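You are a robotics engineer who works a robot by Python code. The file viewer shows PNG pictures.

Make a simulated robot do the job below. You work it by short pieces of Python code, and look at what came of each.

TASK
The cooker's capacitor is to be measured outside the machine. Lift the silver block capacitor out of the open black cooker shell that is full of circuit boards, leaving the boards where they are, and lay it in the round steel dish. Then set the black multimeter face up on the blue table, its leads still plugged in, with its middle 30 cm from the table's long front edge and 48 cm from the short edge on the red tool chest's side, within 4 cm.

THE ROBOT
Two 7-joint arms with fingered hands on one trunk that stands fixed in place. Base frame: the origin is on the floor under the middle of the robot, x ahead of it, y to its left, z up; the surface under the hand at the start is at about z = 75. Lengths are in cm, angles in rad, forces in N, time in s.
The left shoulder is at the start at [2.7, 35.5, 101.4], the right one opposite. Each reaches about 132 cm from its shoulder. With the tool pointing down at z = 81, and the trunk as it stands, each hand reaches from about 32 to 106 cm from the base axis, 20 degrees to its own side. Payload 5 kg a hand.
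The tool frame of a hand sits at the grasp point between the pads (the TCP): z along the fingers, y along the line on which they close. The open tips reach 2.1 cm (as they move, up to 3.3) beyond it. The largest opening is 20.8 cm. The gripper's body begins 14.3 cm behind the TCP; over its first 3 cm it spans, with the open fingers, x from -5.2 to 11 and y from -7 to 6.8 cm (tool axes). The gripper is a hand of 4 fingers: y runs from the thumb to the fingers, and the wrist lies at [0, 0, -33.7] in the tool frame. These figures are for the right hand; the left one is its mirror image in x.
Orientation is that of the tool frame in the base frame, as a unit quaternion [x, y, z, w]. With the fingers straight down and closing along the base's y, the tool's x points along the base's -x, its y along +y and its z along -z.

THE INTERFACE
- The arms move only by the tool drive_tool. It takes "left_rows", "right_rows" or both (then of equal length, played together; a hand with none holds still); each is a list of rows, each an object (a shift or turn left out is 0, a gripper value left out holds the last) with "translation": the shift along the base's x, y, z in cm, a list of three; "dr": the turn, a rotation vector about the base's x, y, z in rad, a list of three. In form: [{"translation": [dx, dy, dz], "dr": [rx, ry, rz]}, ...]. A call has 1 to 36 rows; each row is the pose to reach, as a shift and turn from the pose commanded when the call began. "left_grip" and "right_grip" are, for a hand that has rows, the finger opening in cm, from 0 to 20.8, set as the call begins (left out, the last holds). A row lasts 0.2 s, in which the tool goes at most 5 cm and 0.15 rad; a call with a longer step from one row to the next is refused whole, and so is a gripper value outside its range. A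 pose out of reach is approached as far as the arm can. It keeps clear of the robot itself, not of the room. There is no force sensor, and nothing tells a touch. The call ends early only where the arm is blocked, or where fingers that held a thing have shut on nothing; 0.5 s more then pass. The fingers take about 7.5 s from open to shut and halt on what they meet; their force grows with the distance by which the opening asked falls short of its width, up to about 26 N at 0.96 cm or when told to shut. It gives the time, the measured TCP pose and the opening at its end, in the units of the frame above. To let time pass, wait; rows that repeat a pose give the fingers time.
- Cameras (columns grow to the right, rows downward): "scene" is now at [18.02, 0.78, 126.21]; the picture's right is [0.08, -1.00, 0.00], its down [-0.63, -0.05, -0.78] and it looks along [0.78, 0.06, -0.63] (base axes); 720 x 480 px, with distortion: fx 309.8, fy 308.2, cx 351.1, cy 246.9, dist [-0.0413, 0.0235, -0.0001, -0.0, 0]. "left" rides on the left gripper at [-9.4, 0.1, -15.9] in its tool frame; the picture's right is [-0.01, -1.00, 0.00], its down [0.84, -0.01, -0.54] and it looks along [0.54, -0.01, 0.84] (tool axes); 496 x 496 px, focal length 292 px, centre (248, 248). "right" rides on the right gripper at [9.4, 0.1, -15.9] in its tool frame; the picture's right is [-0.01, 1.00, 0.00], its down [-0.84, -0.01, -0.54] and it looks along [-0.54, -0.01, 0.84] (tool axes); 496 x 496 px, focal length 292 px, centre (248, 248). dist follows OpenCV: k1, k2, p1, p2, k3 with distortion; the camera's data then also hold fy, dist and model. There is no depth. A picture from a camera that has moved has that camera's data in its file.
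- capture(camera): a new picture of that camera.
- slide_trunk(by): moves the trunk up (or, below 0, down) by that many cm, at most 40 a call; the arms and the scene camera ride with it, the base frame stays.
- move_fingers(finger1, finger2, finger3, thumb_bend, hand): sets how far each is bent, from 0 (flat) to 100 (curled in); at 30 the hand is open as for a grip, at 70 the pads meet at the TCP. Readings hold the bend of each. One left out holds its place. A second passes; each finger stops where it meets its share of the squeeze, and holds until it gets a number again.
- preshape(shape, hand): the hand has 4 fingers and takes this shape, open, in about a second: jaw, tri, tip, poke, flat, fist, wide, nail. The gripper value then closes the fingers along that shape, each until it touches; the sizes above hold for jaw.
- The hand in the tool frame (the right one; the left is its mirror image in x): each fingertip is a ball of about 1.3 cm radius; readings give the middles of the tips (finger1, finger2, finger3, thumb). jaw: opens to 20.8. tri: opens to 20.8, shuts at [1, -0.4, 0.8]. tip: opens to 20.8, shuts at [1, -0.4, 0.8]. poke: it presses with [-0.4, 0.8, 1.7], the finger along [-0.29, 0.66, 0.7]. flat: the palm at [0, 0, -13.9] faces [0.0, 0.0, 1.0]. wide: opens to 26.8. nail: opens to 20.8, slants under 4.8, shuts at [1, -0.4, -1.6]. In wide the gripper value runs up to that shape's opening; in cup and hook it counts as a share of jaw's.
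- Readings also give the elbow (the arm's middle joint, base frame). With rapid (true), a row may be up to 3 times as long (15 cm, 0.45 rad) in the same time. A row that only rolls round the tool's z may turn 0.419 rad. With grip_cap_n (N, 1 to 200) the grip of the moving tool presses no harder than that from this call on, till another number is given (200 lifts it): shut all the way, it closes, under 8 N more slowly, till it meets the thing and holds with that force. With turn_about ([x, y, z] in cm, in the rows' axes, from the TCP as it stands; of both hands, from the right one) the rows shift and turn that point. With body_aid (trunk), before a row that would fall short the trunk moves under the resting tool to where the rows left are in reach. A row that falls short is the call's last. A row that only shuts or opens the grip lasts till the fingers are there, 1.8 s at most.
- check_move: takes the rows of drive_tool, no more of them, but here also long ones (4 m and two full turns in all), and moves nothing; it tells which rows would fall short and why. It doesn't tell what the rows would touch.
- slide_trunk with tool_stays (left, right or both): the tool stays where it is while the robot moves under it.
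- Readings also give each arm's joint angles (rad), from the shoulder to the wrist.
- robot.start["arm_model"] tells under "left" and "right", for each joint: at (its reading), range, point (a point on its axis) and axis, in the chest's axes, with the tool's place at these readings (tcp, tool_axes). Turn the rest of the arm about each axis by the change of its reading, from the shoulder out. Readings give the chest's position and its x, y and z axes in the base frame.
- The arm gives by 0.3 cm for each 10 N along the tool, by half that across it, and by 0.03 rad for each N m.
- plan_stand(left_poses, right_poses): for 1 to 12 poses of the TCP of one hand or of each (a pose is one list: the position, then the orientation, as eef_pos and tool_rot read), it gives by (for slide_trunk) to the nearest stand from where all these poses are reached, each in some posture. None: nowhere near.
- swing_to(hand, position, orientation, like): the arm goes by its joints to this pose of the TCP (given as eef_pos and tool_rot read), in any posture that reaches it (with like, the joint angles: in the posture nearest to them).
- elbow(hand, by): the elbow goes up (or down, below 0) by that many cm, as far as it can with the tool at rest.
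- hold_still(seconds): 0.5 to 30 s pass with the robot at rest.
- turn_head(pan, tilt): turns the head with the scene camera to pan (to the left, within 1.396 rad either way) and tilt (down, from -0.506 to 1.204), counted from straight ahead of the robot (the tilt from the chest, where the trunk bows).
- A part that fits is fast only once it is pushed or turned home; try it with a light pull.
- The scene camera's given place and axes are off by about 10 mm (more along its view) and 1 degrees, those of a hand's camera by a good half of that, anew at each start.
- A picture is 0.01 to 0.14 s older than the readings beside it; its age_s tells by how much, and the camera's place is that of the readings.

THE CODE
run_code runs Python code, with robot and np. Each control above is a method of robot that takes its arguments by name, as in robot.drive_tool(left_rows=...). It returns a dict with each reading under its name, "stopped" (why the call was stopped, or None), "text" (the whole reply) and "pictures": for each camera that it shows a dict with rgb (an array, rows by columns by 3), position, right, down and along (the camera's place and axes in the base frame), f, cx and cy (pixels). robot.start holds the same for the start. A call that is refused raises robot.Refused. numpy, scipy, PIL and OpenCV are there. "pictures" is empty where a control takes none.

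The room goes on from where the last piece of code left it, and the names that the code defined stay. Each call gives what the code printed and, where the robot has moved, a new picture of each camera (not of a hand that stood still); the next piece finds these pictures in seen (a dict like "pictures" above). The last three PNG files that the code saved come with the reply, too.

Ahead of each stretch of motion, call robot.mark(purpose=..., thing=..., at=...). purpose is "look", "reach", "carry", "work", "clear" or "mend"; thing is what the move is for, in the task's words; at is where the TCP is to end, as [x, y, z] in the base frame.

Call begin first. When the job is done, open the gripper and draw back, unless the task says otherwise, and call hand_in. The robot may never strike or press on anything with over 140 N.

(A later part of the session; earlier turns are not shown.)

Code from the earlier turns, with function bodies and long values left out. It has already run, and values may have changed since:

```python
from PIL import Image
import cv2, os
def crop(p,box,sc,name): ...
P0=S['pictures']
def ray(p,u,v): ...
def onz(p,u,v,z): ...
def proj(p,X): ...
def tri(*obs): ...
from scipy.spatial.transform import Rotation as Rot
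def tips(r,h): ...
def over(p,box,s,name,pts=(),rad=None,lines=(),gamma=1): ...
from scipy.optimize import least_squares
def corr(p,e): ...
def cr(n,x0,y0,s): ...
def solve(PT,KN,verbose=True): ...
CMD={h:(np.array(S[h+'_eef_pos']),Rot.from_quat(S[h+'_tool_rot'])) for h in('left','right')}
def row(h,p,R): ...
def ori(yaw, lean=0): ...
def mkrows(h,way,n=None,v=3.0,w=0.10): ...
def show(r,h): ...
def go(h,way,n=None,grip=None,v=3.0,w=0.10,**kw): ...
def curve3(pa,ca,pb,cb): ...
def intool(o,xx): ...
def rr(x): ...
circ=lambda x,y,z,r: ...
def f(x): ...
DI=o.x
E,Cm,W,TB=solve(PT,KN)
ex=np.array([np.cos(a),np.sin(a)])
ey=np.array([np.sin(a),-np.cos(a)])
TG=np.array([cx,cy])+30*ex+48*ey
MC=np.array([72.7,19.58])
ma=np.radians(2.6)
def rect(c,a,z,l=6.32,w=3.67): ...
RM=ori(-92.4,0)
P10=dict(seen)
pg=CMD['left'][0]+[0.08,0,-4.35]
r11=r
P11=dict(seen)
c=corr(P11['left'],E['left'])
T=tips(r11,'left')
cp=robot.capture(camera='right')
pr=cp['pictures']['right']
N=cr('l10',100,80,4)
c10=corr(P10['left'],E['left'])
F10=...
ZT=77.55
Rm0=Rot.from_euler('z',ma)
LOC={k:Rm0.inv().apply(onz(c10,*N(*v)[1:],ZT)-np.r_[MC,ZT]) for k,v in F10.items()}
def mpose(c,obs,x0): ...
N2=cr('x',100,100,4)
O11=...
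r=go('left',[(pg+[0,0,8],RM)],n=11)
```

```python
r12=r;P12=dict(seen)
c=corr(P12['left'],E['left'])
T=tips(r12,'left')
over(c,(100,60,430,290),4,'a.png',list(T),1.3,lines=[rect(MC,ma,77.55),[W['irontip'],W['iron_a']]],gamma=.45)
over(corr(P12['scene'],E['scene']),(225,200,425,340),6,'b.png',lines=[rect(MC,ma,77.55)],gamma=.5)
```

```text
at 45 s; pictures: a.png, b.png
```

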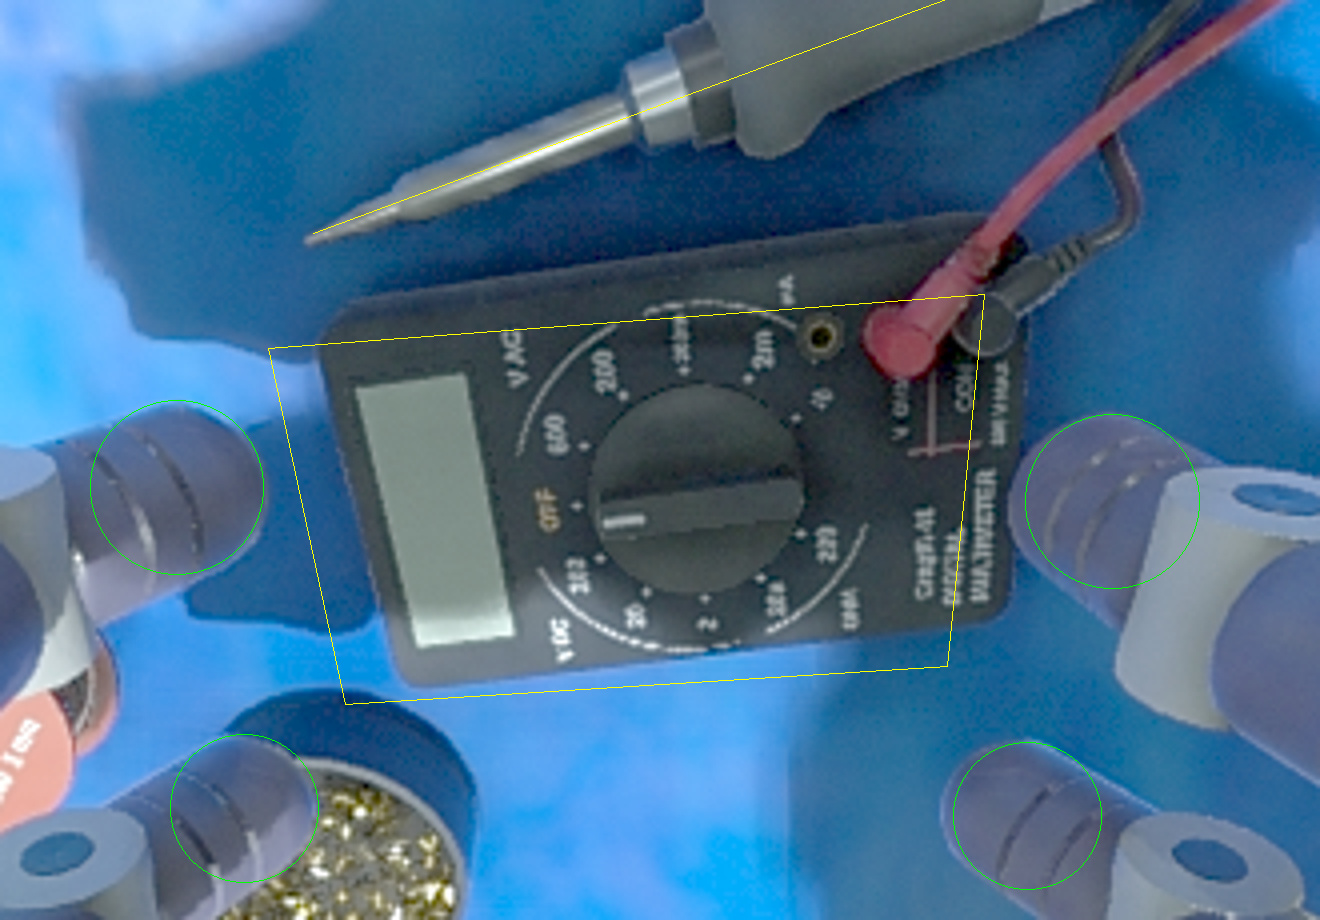

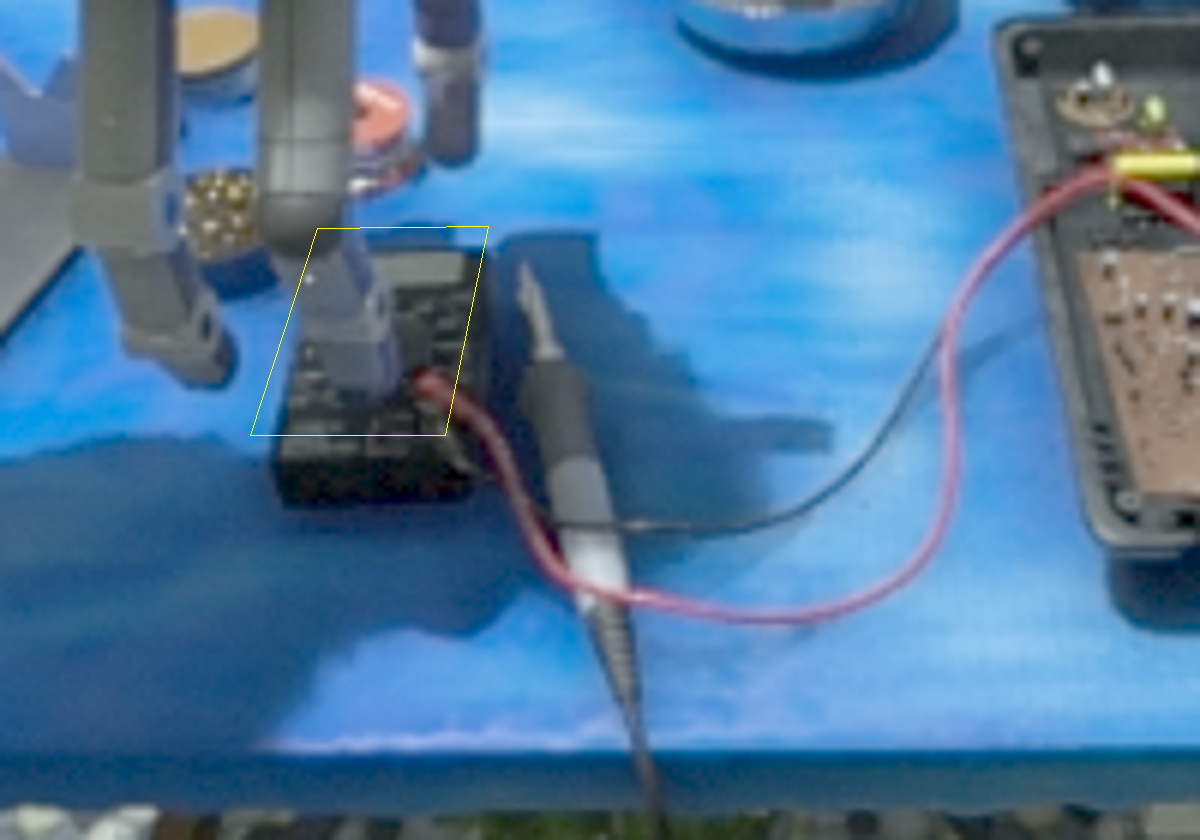

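```python
N3=cr('x',100,60,4)
O12={k:np.array(N3(*v)[1:]) for k,v in {'lcd2':(356,388),'lcd3':(467,374),'lcd4':(514,635),'lcd1':(418,648),'jack':(821,336),'dot2':(706,598),'dot200':(801,534),'cross':(932,451),'off':(577,506)}.items()}
mp=mpose(c,O12,[72,19.5,77.5,0,0,3])
a=np.radians(mp[5]); u=np.array([np.cos(a),np.sin(a)]); v=np.array([-u[1],u[0]])
for dy in(8,10):
    Rg=ori(mp[5]-90-dy,0)
    # far pair, when touching, centred 0.1 cm right of the meter's axis
    g2=np.r_[mp[:2]+v*(7.5*np.tan(np.radians(dy))-0.1),77.45]
    for hw in(8.6,7.6):
        TT=Rg.apply([[-2.9,hw,.87],[2.9,hw,.87],[2.9,-hw,.87],[-2.9,-hw,.8]])+g2
        print(dy,hw,g2,'local',np.c_[(TT[:,:2]-mp[:2])@u,(TT[:,:2]-mp[:2])@v].round(2).tolist(),'to iron tip',np.linalg.norm(TT[0]-[78.45,14.6,76.4]).round(2))
```

```text
meter pose [71.7  19.07 77.33 -0.11 -0.08  6.28] rms 0.18
8 8.6 [71.599 20.015 77.45 ] local [[8.11, -3.11], [8.92, 2.63], [-8.11, 5.02], [-8.92, -0.72]] to iron tip 2.81
8 7.6 [71.599 20.015 77.45 ] local [[7.12, -2.98], [7.93, 2.77], [-7.12, 4.88], [-7.93, -0.86]] to iron tip 2.39
10 8.6 [71.57  20.282 77.45 ] local [[7.97, -3.13], [8.97, 2.59], [-7.97, 5.57], [-8.97, -0.14]] to iron tip 2.7
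10 7.6 [71.57  20.282 77.45 ] local [[6.98, -2.95], [7.99, 2.76], [-6.98, 5.4], [-7.99, -0.31]] to iron tip 2.36
at 45 s; pictures: none, as the robot has not moved
```

```python
RM2=ori(mp[5]-98,0); g2=np.array([71.65,19.98,77.42])
robot.mark(purpose='mend',thing='black multimeter',at=[float(x) for x in g2])
r=go('left',[(g2+[0,0,3.8],RM2),(g2,RM2)],n=12,grip=14.4,grip_cap_n=200)
if r['stopped'] is None and r['left_eef_pos'][2]<77.7 and abs(r['left_eef_pos'][1]-g2[1])<0.2:
    r=robot.move_fingers(finger1=58,finger2=58,thumb_bend=58,hand='left'); show(r,'left')
```

```text
t 47.4 stopped None
  eef_pos [71.67, 20.01, 77.38]
  tool_rot [0.718, 0.696, 0.0, -0.001]
  width 14.06
  bend [42.0, 43.0, 42.0, 43.0]
  fingertips [[-2.88, 8.3, 0.91], [2.84, 8.43, 0.79], [2.83, -8.42, 0.73], [-2.88, -8.52, 0.73]]
  joint angles [1.712, 0.572, -1.529, 1.667, -1.468, 1.665, -2.07]
  elbow [47.72, 60.11, 106.22]
  tips [[79.88, 16.87, 76.45], [80.18, 22.59, 76.58], [63.34, 23.1, 76.67], [63.06, 17.4, 76.66]] chest [0.8, 0.02, 101.36]
t 48.3 stopped None
  eef_pos [71.77, 19.91, 77.48]
  tool_rot [0.719, 0.695, -0.002, -0.001]
  width 13.41
  bend [44.0, 47.0, 42.0, 50.0]
  fingertips [[-2.84, 8.07, 0.91], [2.88, 7.17, 0.83], [2.83, -8.42, 0.73], [-3.01, -6.89, 0.97]]
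  joint angles [1.712, 0.572, -1.527, 1.665, -1.464, 1.667, -2.075]
  elbow [47.72, 60.11, 106.22]
  tips [[79.74, 16.8, 76.54], [79.03, 22.54, 76.62], [63.45, 23.02, 76.78], [64.78, 17.13, 76.54]] chest [0.8, 0.03, 101.37]
at 48 s; pictures: scene, left
```

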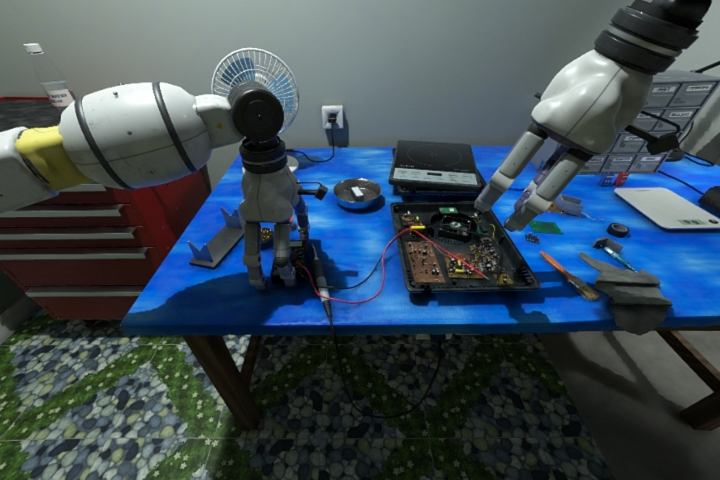

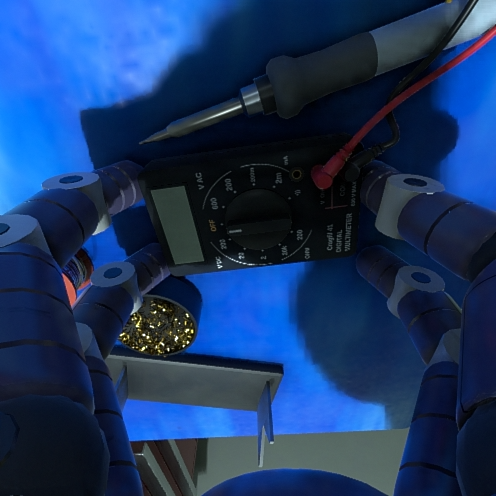

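```python
r13=r;P13=dict(seen)
c=corr(P13['left'],E['left'])
T=tips(r13,'left')
over(c,(90,100,420,320),4,'a.png',list(T),1.3,lines=[rect(np.array([71.7,19.0]),a,77.55)],gamma=.45)
```

```text
at 48 s; pictures: a.png
```

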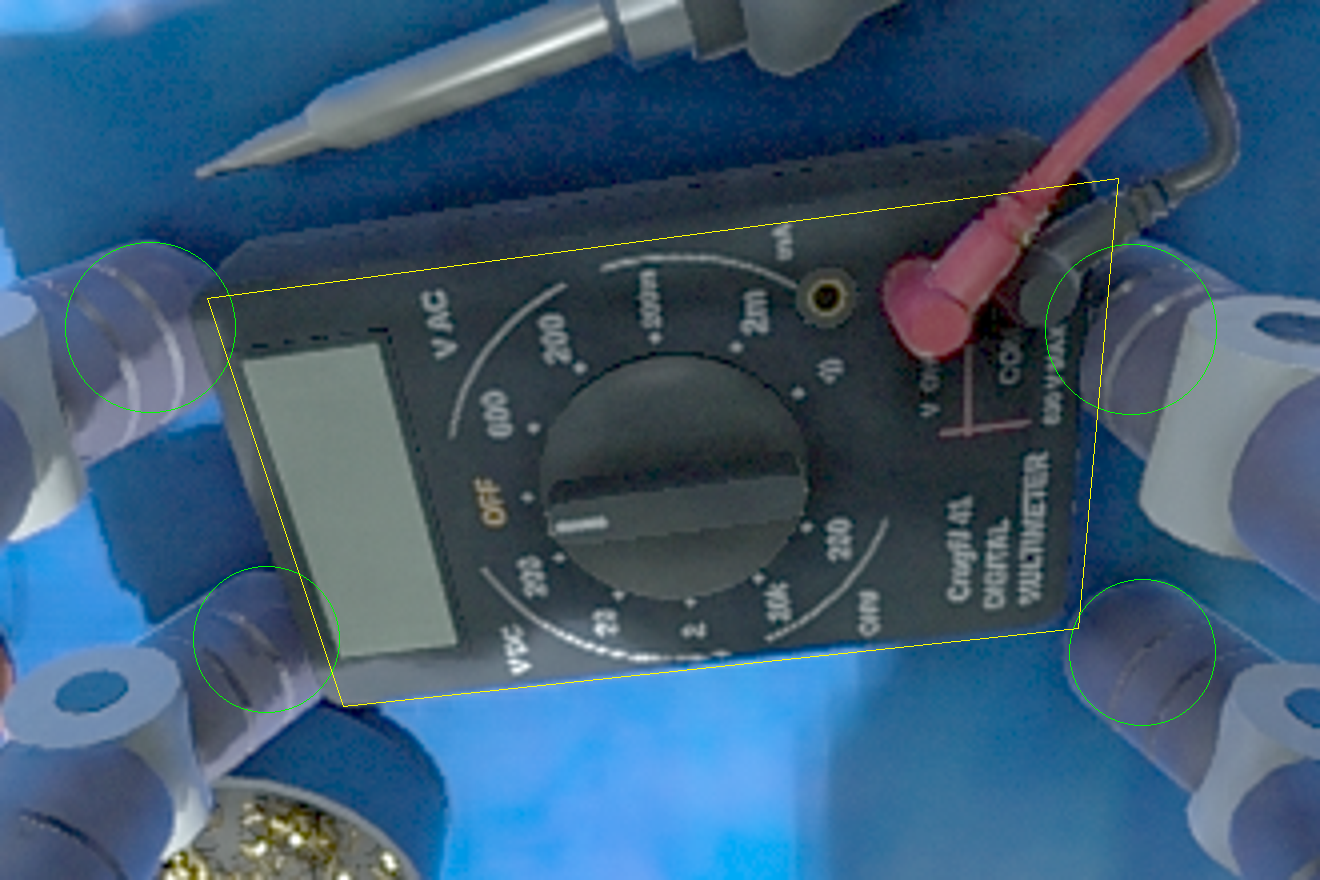

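```python
N4=cr('x',90,100,4)
O13={k:np.array(N4(*v)[1:]) for k,v in {'lcd2':(243,362),'lcd3':(378,343),'lcd4':(456,642),'lcd1':(340,657),'jack':(827,296),'dot2':(691,602),'dot200':(807,526),'cross':(968,431),'off':(527,497)}.items()}
mp13=mpose(c,O13,[72,19.5,77.5,0,0,3])
def gray(p): 
    g=cv2.cvtColor(p['rgb'],cv2.COLOR_RGB2GRAY).astype(np.float32); return np.sqrt(g)
def shift(p):
    t=gray(P13['left'])[165:255,160:350]; m=cv2.matchTemplate(gray(p)[135:285,130:380],t,cv2.TM_CCOEFF_NORMED)
    _,mx,_,loc=cv2.minMaxLoc(m); return np.array(loc)-30,mx
robot.mark(purpose='carry',thing='black multimeter',at=[83.5,5.7,77.5])
r=go('left',[(g2+[0,0,1.1],RM2)],n=4)
sh,q=shift(robot.capture(camera='left')['pictures']['left']); print(sh,q)
if r['stopped'] is None and np.abs(sh).max()<=2 and q>.6:
    r=go('left',[(g2+[0,0,7],RM2)],n=9)
```

```text
meter pose [72.   18.95 77.59 -0.65  0.01  6.91] rms 0.32
t 49.5 stopped None
  eef_pos [71.48, 20.03, 78.44]
  tool_rot [0.718, 0.696, 0.001, -0.001]
  width 13.41
  bend [44.0, 47.0, 42.0, 51.0]
  fingertips [[-2.84, 8.07, 0.91], [2.88, 7.17, 0.83], [2.83, -8.42, 0.73], [-3.01, -6.89, 0.97]]
  joint angles [1.723, 0.572, -1.52, 1.669, -1.459, 1.677, -2.068]
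  elbow [47.38, 60.09, 106.97]
  tips [[79.46, 16.94, 77.52], [78.74, 22.69, 77.62], [63.15, 23.12, 77.72], [64.5, 17.24, 77.46]] chest [0.8, 0.03, 101.37]
[0 0] 0.9684674143791199
t 51.5 stopped None
  eef_pos [71.76, 20.1, 84.33]
  tool_rot [0.718, 0.696, 0.001, -0.001]
  width 13.41
  bend [44.0, 47.0, 42.0, 51.0]
  fingertips [[-2.84, 8.07, 0.91], [2.88, 7.17, 0.83], [2.83, -8.42, 0.73], [-3.01, -6.89, 0.97]]
  joint angles [1.785, 0.559, -1.496, 1.63, -1.403, 1.735, -2.08]
  elbow [47.18, 59.48, 110.06]
  tips [[79.74, 17.01, 83.41], [79.02, 22.76, 83.51], [63.43, 23.19, 83.61], [64.78, 17.31, 83.35]] chest [0.74, 0.03, 101.37]
at 52 s; pictures: scene, left
```

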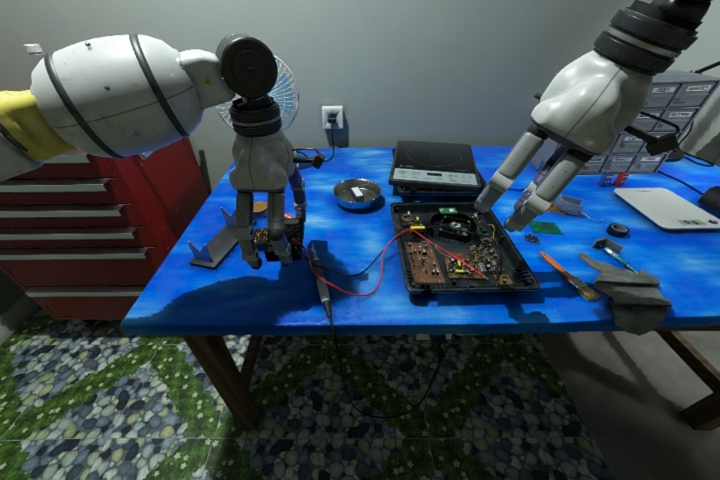

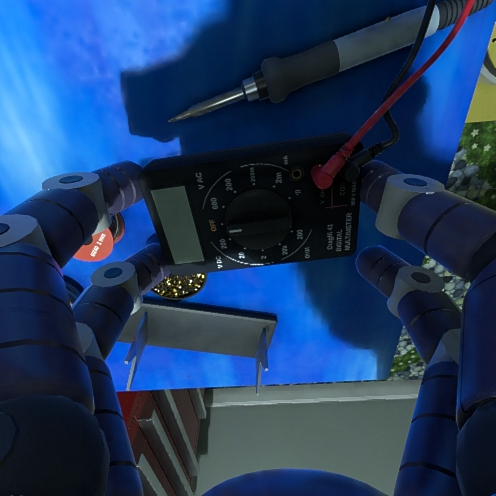

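```python
r14=r;P14=dict(seen)
c=corr(P14['left'],E['left'])
Rt=Rot.from_quat(r14['left_tool_rot']); pt=np.array(r14['left_eef_pos'])
def intool(u,v,xx):
    o,d=ray(c,u,v); o=Rt.inv().apply(o-pt); d=Rt.inv().apply(d); return o+d*(xx-o[0])/d[0]
print(intool(70,181,-4.2),intool(112.3,272,1.55))
# check table edges from this new view as well
z,cx,cy,ta=TB
for q in[(389,378),(412,310),(466,130),(484,60)]: print('front',(onz(c,*q,z)[:2]-[cx,cy])@ex)
for q in[(389,379),(270,385),(135,390)]: print('left',(onz(c,*q,z)[:2]-[cx,cy])@ey)
R13=Rot.from_quat(r13['left_tool_rot']); MIN=R13.inv().apply(mp13[:3]-np.array(r13['left_eef_pos'])); print(MIN)
for yaw in(-92,-95.5,-99,-102):
    Rg=ori(yaw,0)
    for short in(0,1,1.5,2):
        t=np.r_[TG-short*ex,0]-Rg.apply(MIN)
        pts=[[-2.84+k,8.55+3.0,0] for k in(-1.45,0,1.45)]+[[2.88+k,7.7+3.1,0] for k in(-1.45,0,1.45)]
        d=np.linalg.norm((Rg.apply(pts)+t)[:,:2]-DI[:2],axis=1)-DI[3]
        print(yaw,short,t[:2],d.round(2))
over(corr(P14['scene'],E['scene']),(225,165,425,340),6,'b.png',lines=[circ(*DI[:4]),rect(TG,ta,74.7)],gamma=.6)
```

```text
[-4.2    9.622 -2.047] [ 1.55   8.904 -1.941]
front -0.12576849159770437
front -0.4047780101748174
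front -0.25492758836306334
front 0.0031279259775577137
left 0.6496891763469512
left 0.3963703043270219
left 0.5616754206337772
[-0.951  0.266 -0.108]
-92 0 [84.867  5.634] [-0.68 -1.32 -1.66 -0.6  -0.02  0.79]
-92 1 [83.868  5.579] [ 0.23 -0.35 -0.66  0.32  0.83  1.54]
-92 1.5 [83.369  5.551] [ 0.69  0.14 -0.16  0.79  1.26  1.94]
-92 2 [82.87   5.524] [1.15 0.63 0.34 1.27 1.7  2.34]
-95.5 0 [84.926  5.647] [-0.11 -0.93 -1.5  -0.9  -0.51  0.15]
-95.5 1 [83.927  5.591] [ 0.77  0.02 -0.5   0.05  0.37  0.94]
-95.5 1.5 [83.428  5.564] [ 1.22  0.5  -0.01  0.53  0.82  1.35]
-95.5 2 [82.929  5.536] [1.67 0.98 0.49 1.02 1.28 1.76]
-99 0 [84.985  5.655] [ 0.5  -0.45 -1.22 -1.11 -0.92 -0.44]
-99 1 [83.987  5.6  ] [ 1.36  0.46 -0.24 -0.13 -0.01  0.38]
-99 1.5 [83.488  5.573] [1.79 0.93 0.25 0.36 0.45 0.8 ]
-99 2 [82.988  5.545] [2.24 1.4  0.74 0.86 0.92 1.23]
-102 0 [85.037  5.66 ] [ 1.06  0.   -0.9  -1.2  -1.22 -0.9 ]
-102 1 [84.038  5.605] [ 1.89  0.9   0.05 -0.21 -0.27 -0.05]
-102 1.5 [83.539  5.577] [2.32 1.36 0.53 0.29 0.2  0.39]
-102 2 [83.04  5.55] [2.76 1.82 1.02 0.79 0.68 0.83]
at 52 s; pictures: b.png
```

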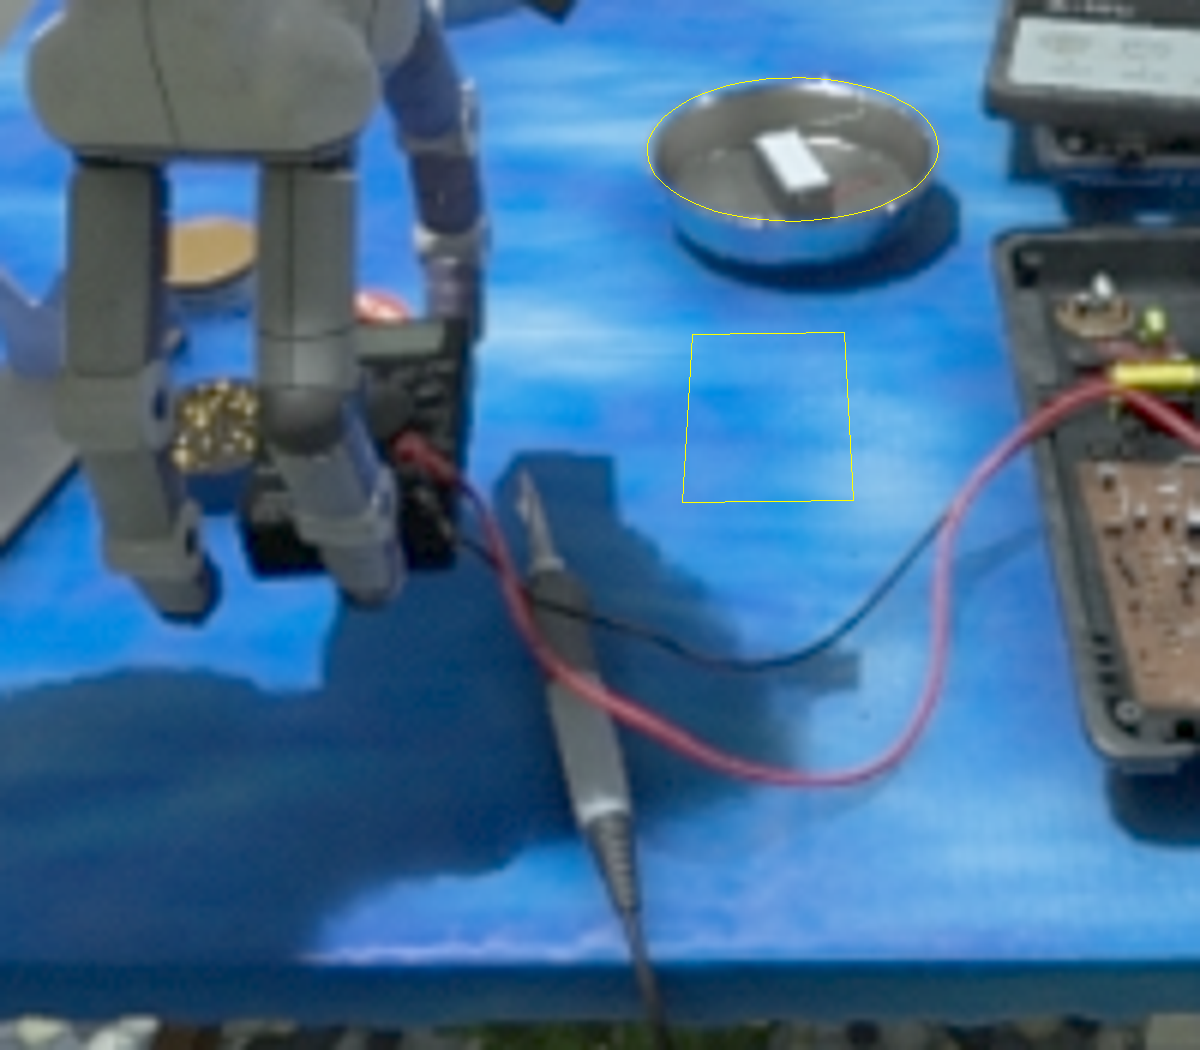

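```python
RP=ori(-99,0); gp=np.array([83.35,5.35,77.4])
robot.mark(purpose='carry',thing='black multimeter',at=[float(x) for x in gp])
r=go('left',[(np.array([80,9.5,84.2]),ori(-97,0)),(gp+[0,0,3.2],RP)],n=17)
```

```text
t 55.5 stopped None
  eef_pos [83.25, 5.38, 80.29]
  tool_rot [0.76, 0.65, 0.003, -0.001]
  width 13.41
  bend [44.0, 47.0, 42.0, 51.0]
  fingertips [[-2.84, 8.07, 0.91], [2.88, 7.17, 0.83], [2.83, -8.42, 0.73], [-3.01, -6.89, 0.97]]
  joint angles [1.733, 0.182, -1.527, 1.126, -1.485, 1.691, -2.347]
  elbow [52.81, 40.94, 108.57]
  tips [[90.78, 1.33, 79.38], [90.78, 7.12, 79.49], [75.37, 9.49, 79.56], [75.98, 3.48, 79.29]] chest [0.74, 0.03, 101.37]
at 55 s; pictures: scene, left
```

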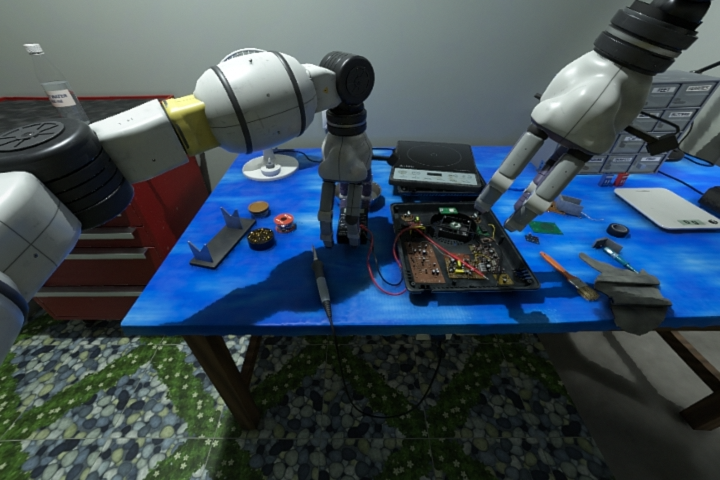

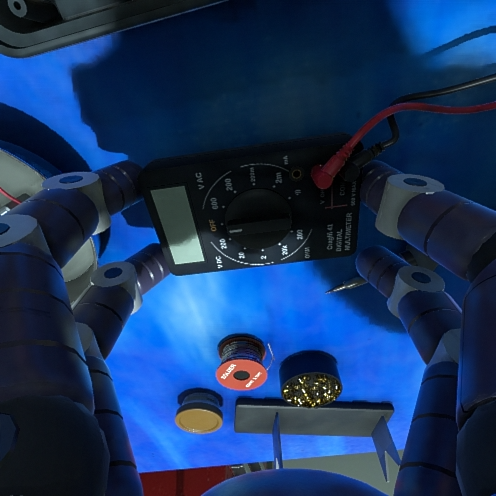

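```python
r15=r;P15=dict(seen)
c=corr(P15['left'],E['left']); print(shift(P15['left']))
over(c,(0,70,260,340),4,'a.png',lines=[circ(*DI[:4])],gamma=.5)
over(corr(P15['scene'],E['scene']),(290,170,510,330),5.5,'b.png',lines=[circ(*DI[:4])],gamma=.6)
pr=robot.capture(camera='right')['pictures']['right']
over(corr(pr,E['right']),(120,40,400,350),4,'c.png',gamma=.55)
```

```text
(array([0, 0]), 0.8411521911621094)
at 56 s; pictures: a.png, b.png, c.png
```

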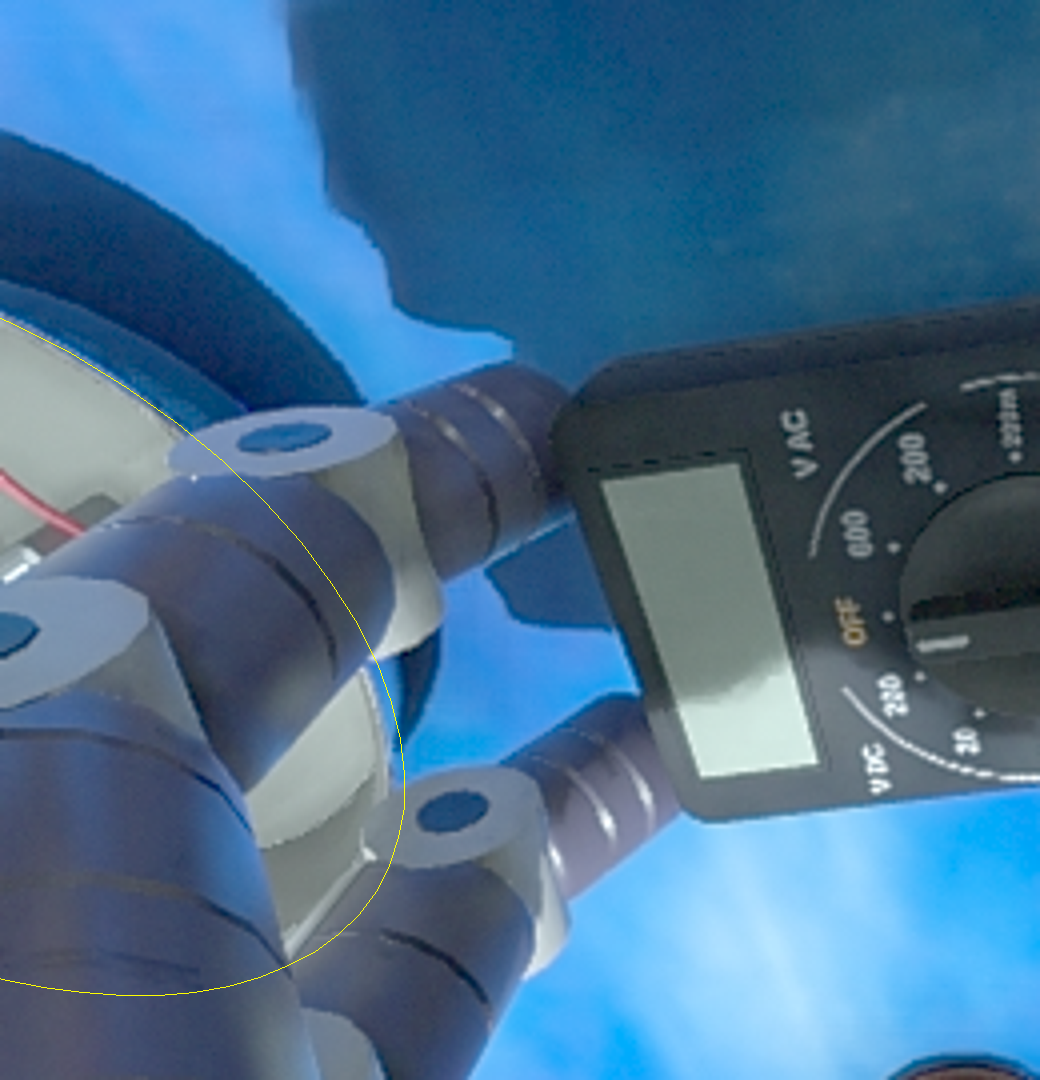

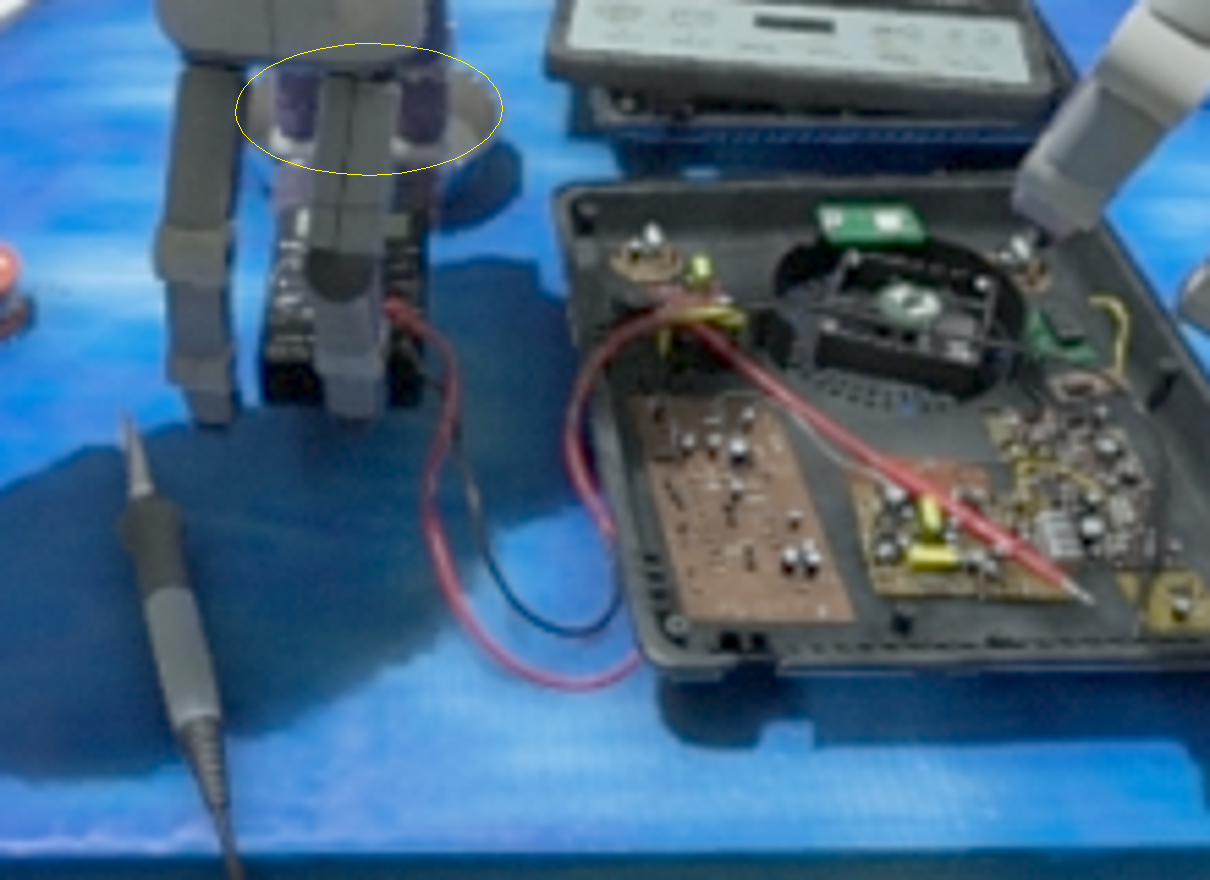

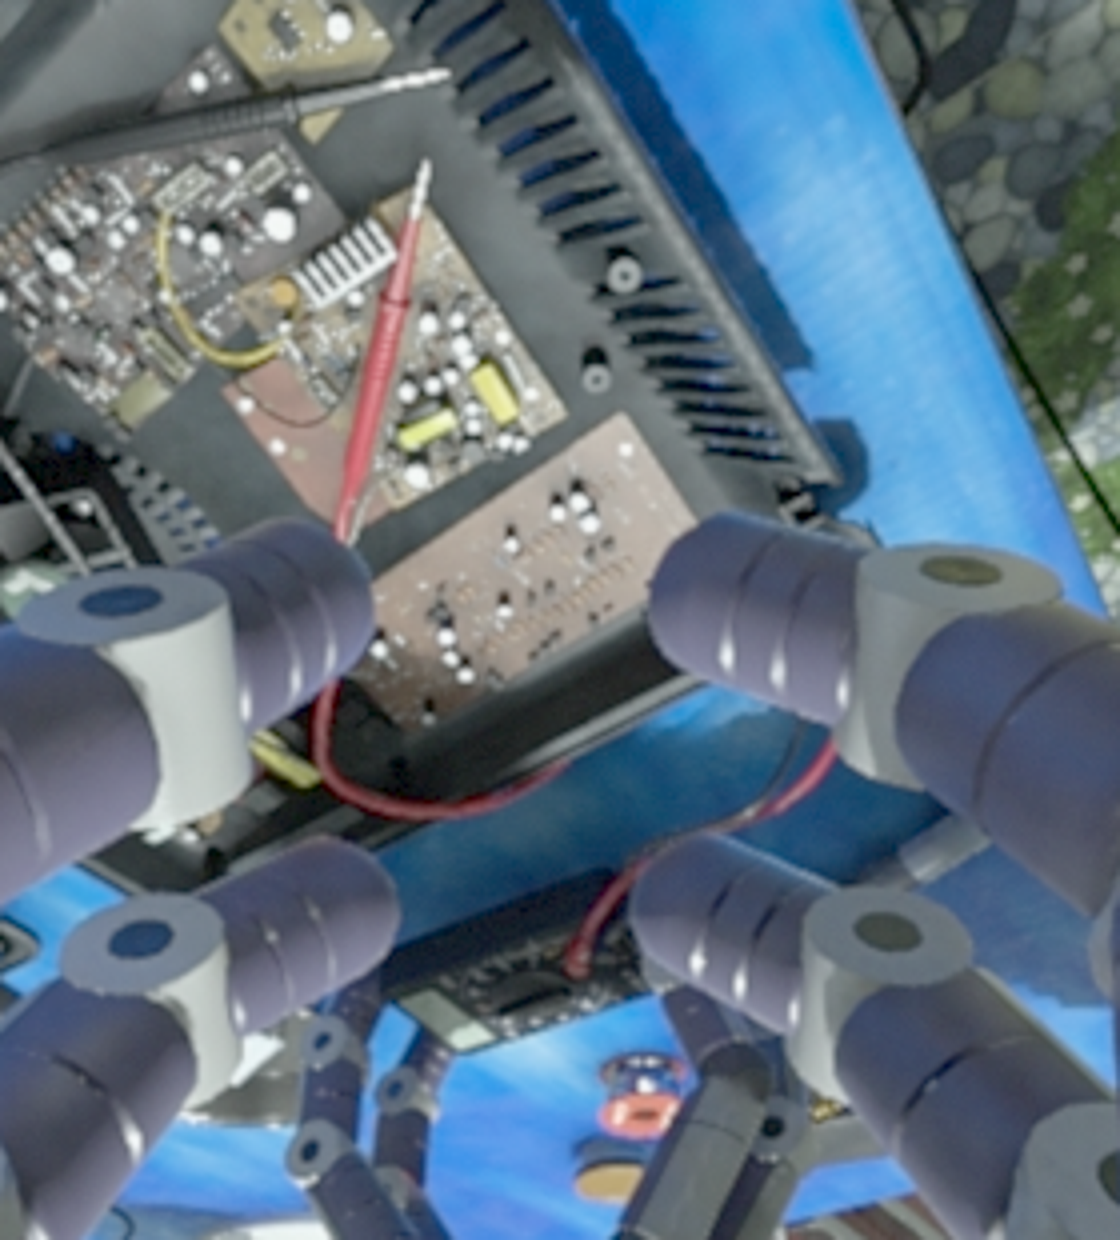

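```python
gp=np.array([83.55,5.35,77.42])
r=go('left',[(gp,RP)],n=7)
print(shift(robot.capture(camera='left')['pictures']['left']))
```

```text
t 57.3 stopped None
  eef_pos [83.41, 5.27, 77.53]
  tool_rot [0.76, 0.649, -0.001, 0.0]
  width 13.41
  bend [44.0, 47.0, 42.0, 51.0]
  fingertips [[-2.84, 8.07, 0.91], [2.88, 7.17, 0.83], [2.83, -8.42, 0.73], [-3.01, -6.89, 0.97]]
  joint angles [1.702, 0.183, -1.536, 1.126, -1.499, 1.663, -2.353]
  elbow [52.95, 41.26, 106.65]
  tips [[90.93, 1.2, 76.61], [90.94, 6.99, 76.69], [75.54, 9.38, 76.81], [76.13, 3.37, 76.57]] chest [0.73, 0.03, 101.38]
(array([0, 0]), 0.8724915385246277)
at 57 s; pictures: scene, left
```

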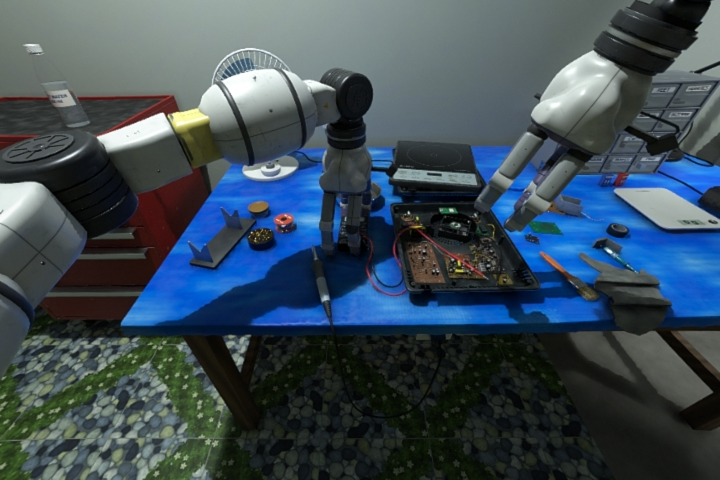

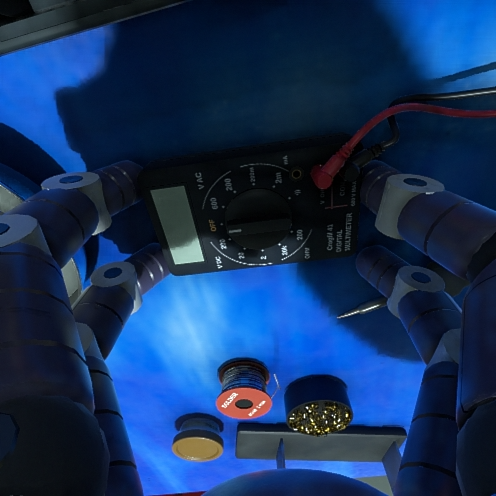

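```python
endL=np.array([76,20,97.])
robot.mark(purpose='clear',thing='black multimeter',at=[float(x) for x in endL])
r=robot.move_fingers(finger1=41.5,finger2=44.5,thumb_bend=44,hand='left'); show(r,'left')
ft=np.array(r['left_fingertips'])
if ft[0,1]-ft[3,1]>16.2 and ft[1,1]>7.5:
    r=go('left',[(gp+[-0.4,0,3],RP),(gp+[-0.8,0.3,9],RP),(endL,RP)],n=16)
```

```text
t 58.6 stopped None
  eef_pos [83.69, 5.29, 77.32]
  tool_rot [0.761, 0.649, 0.003, 0.002]
  width 16.13
  bend [41.0, 46.0, 42.0, 41.0]
  fingertips [[-2.86, 8.84, 0.96], [2.93, 7.61, 0.88], [2.94, -8.48, 0.84], [-3.01, -8.83, 0.89]]
  joint angles [1.702, 0.187, -1.538, 1.136, -1.506, 1.656, -2.346]
  elbow [53.09, 41.33, 106.68]
  tips [[91.97, 1.07, 76.42], [91.67, 6.98, 76.5], [75.79, 9.53, 76.43], [74.5, 3.71, 76.36]] chest [0.73, 0.03, 101.38]
t 62.3 stopped None
  eef_pos [75.98, 19.89, 97.06]
  tool_rot [0.761, 0.649, -0.001, 0.004]
  width 15.41
  bend [41.0, 44.0, 42.0, 43.0]
  fingertips [[-2.97, 8.73, 0.87], [2.94, 8.07, 0.89], [2.94, -8.48, 0.84], [-2.94, -8.12, 0.91]]
  joint angles [1.988, 0.468, -1.578, 1.382, -1.257, 1.789, -2.349]
  elbow [46.52, 55.26, 118.87]
  tips [[84.13, 15.57, 96.25], [84.42, 21.51, 96.19], [68.07, 24.13, 96.16], [67.5, 18.26, 96.13]] chest [0.67, -0.04, 101.33]
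at 62 s; pictures: scene, left
```

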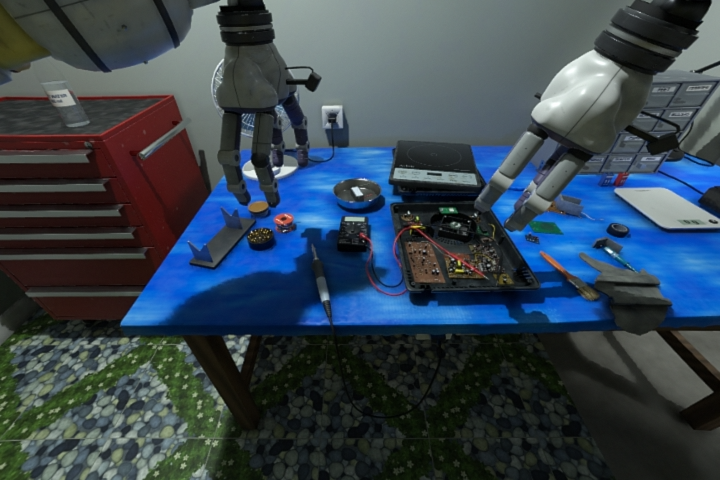

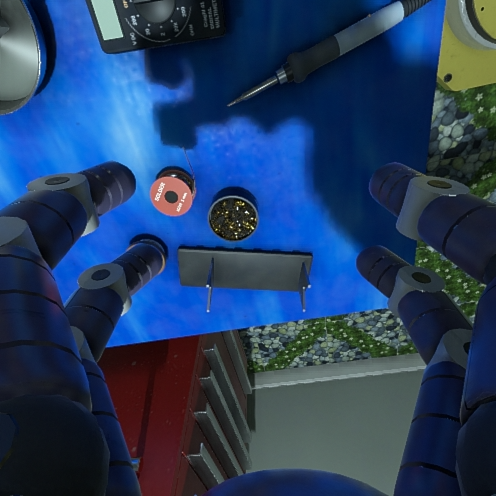

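```python
PF=dict(seen)
s=corr(PF['scene'],E['scene']); c=corr(PF['left'],E['left'])
mc=np.array([83.7,4.3])
over(s,(315,170,425,300),8,'a.png',lines=[rect(mc,0,77.55),circ(*DI[:4])],gamma=.6)
over(c,(0,0,496,380),2.5,'b.png',lines=[rect(mc,0,77.55),[np.r_[np.array([cx,cy])+k*ex,z] for k in(0,60)],[np.r_[np.array([cx,cy])+k*ey,z] for k in(0,45)]],gamma=.6)
a0=P0['scene']['rgb'][130:350,110:710];a1=PF['scene']['rgb'][130:350,110:710]
Image.fromarray(np.vstack([a0,a1])).resize((1320,968),Image.BICUBIC).save('c.png')
print((mc-[cx,cy])@ex,(mc-[cx,cy])@ey)
```

```text
28.582221402906224 48.2971120958901
at 62 s; pictures: a.png, b.png, c.png
```

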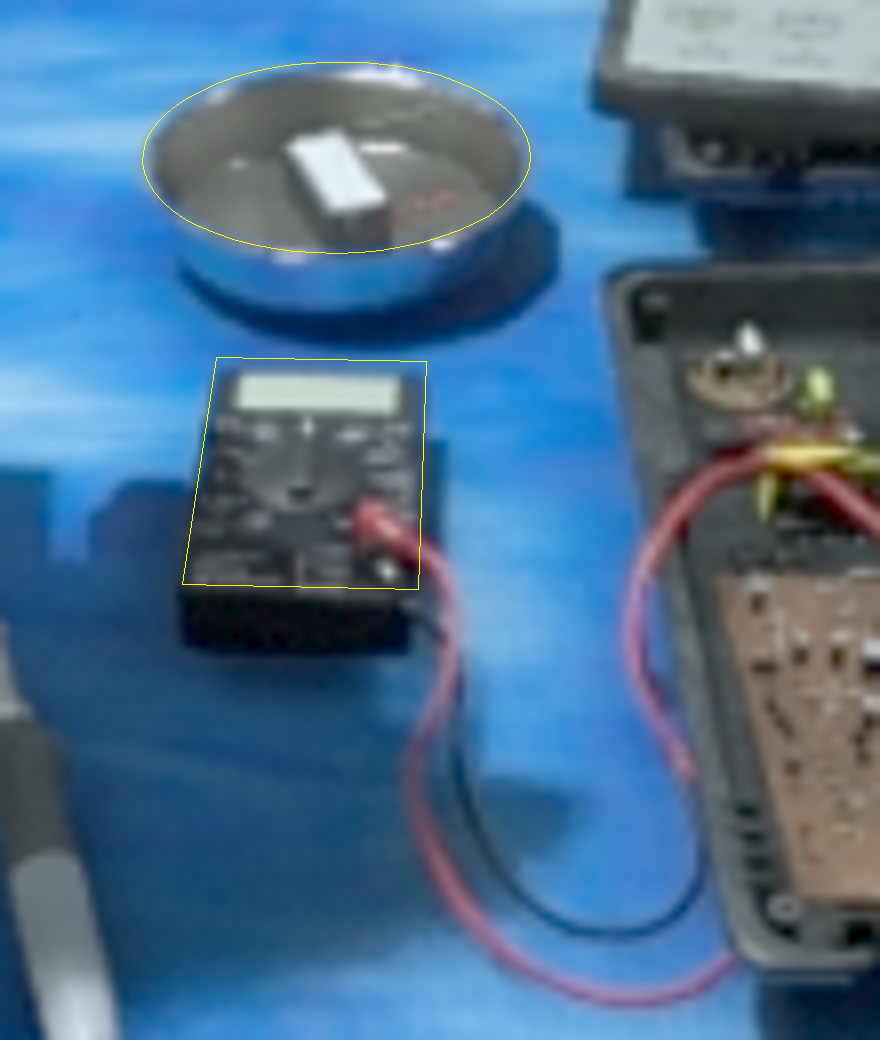

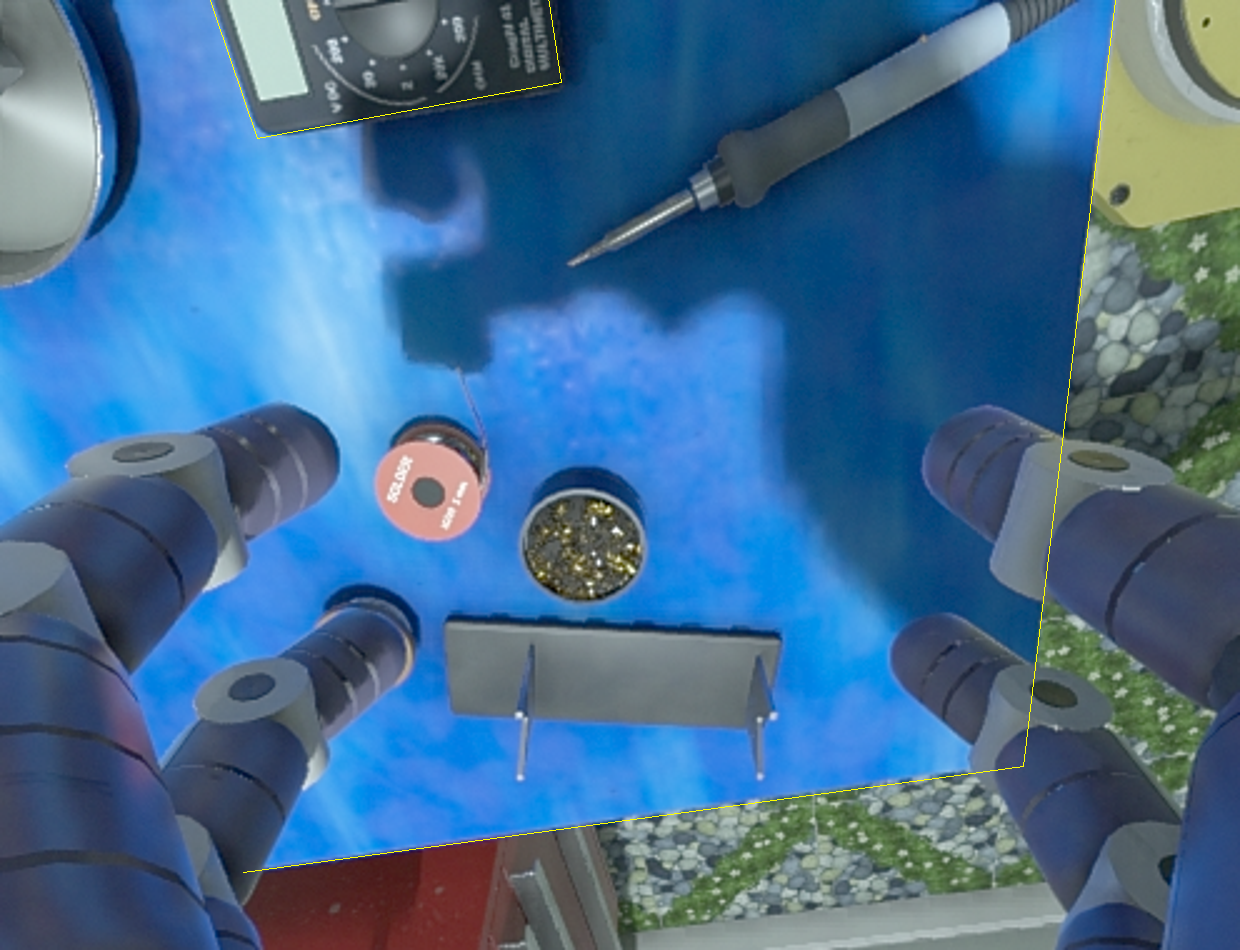

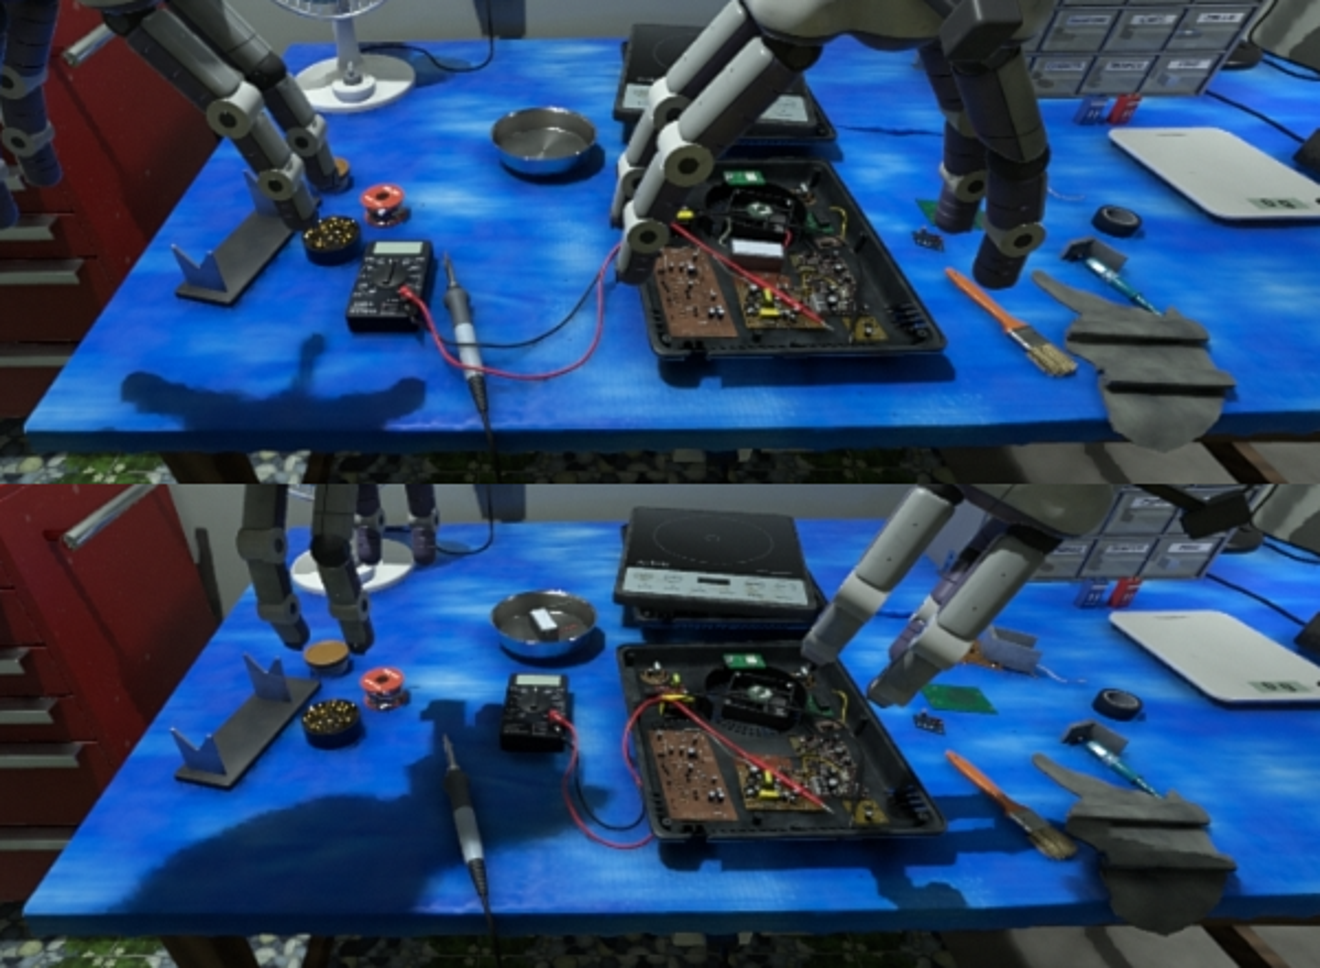

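Request:
hand_in()

```text
Handed in.
```

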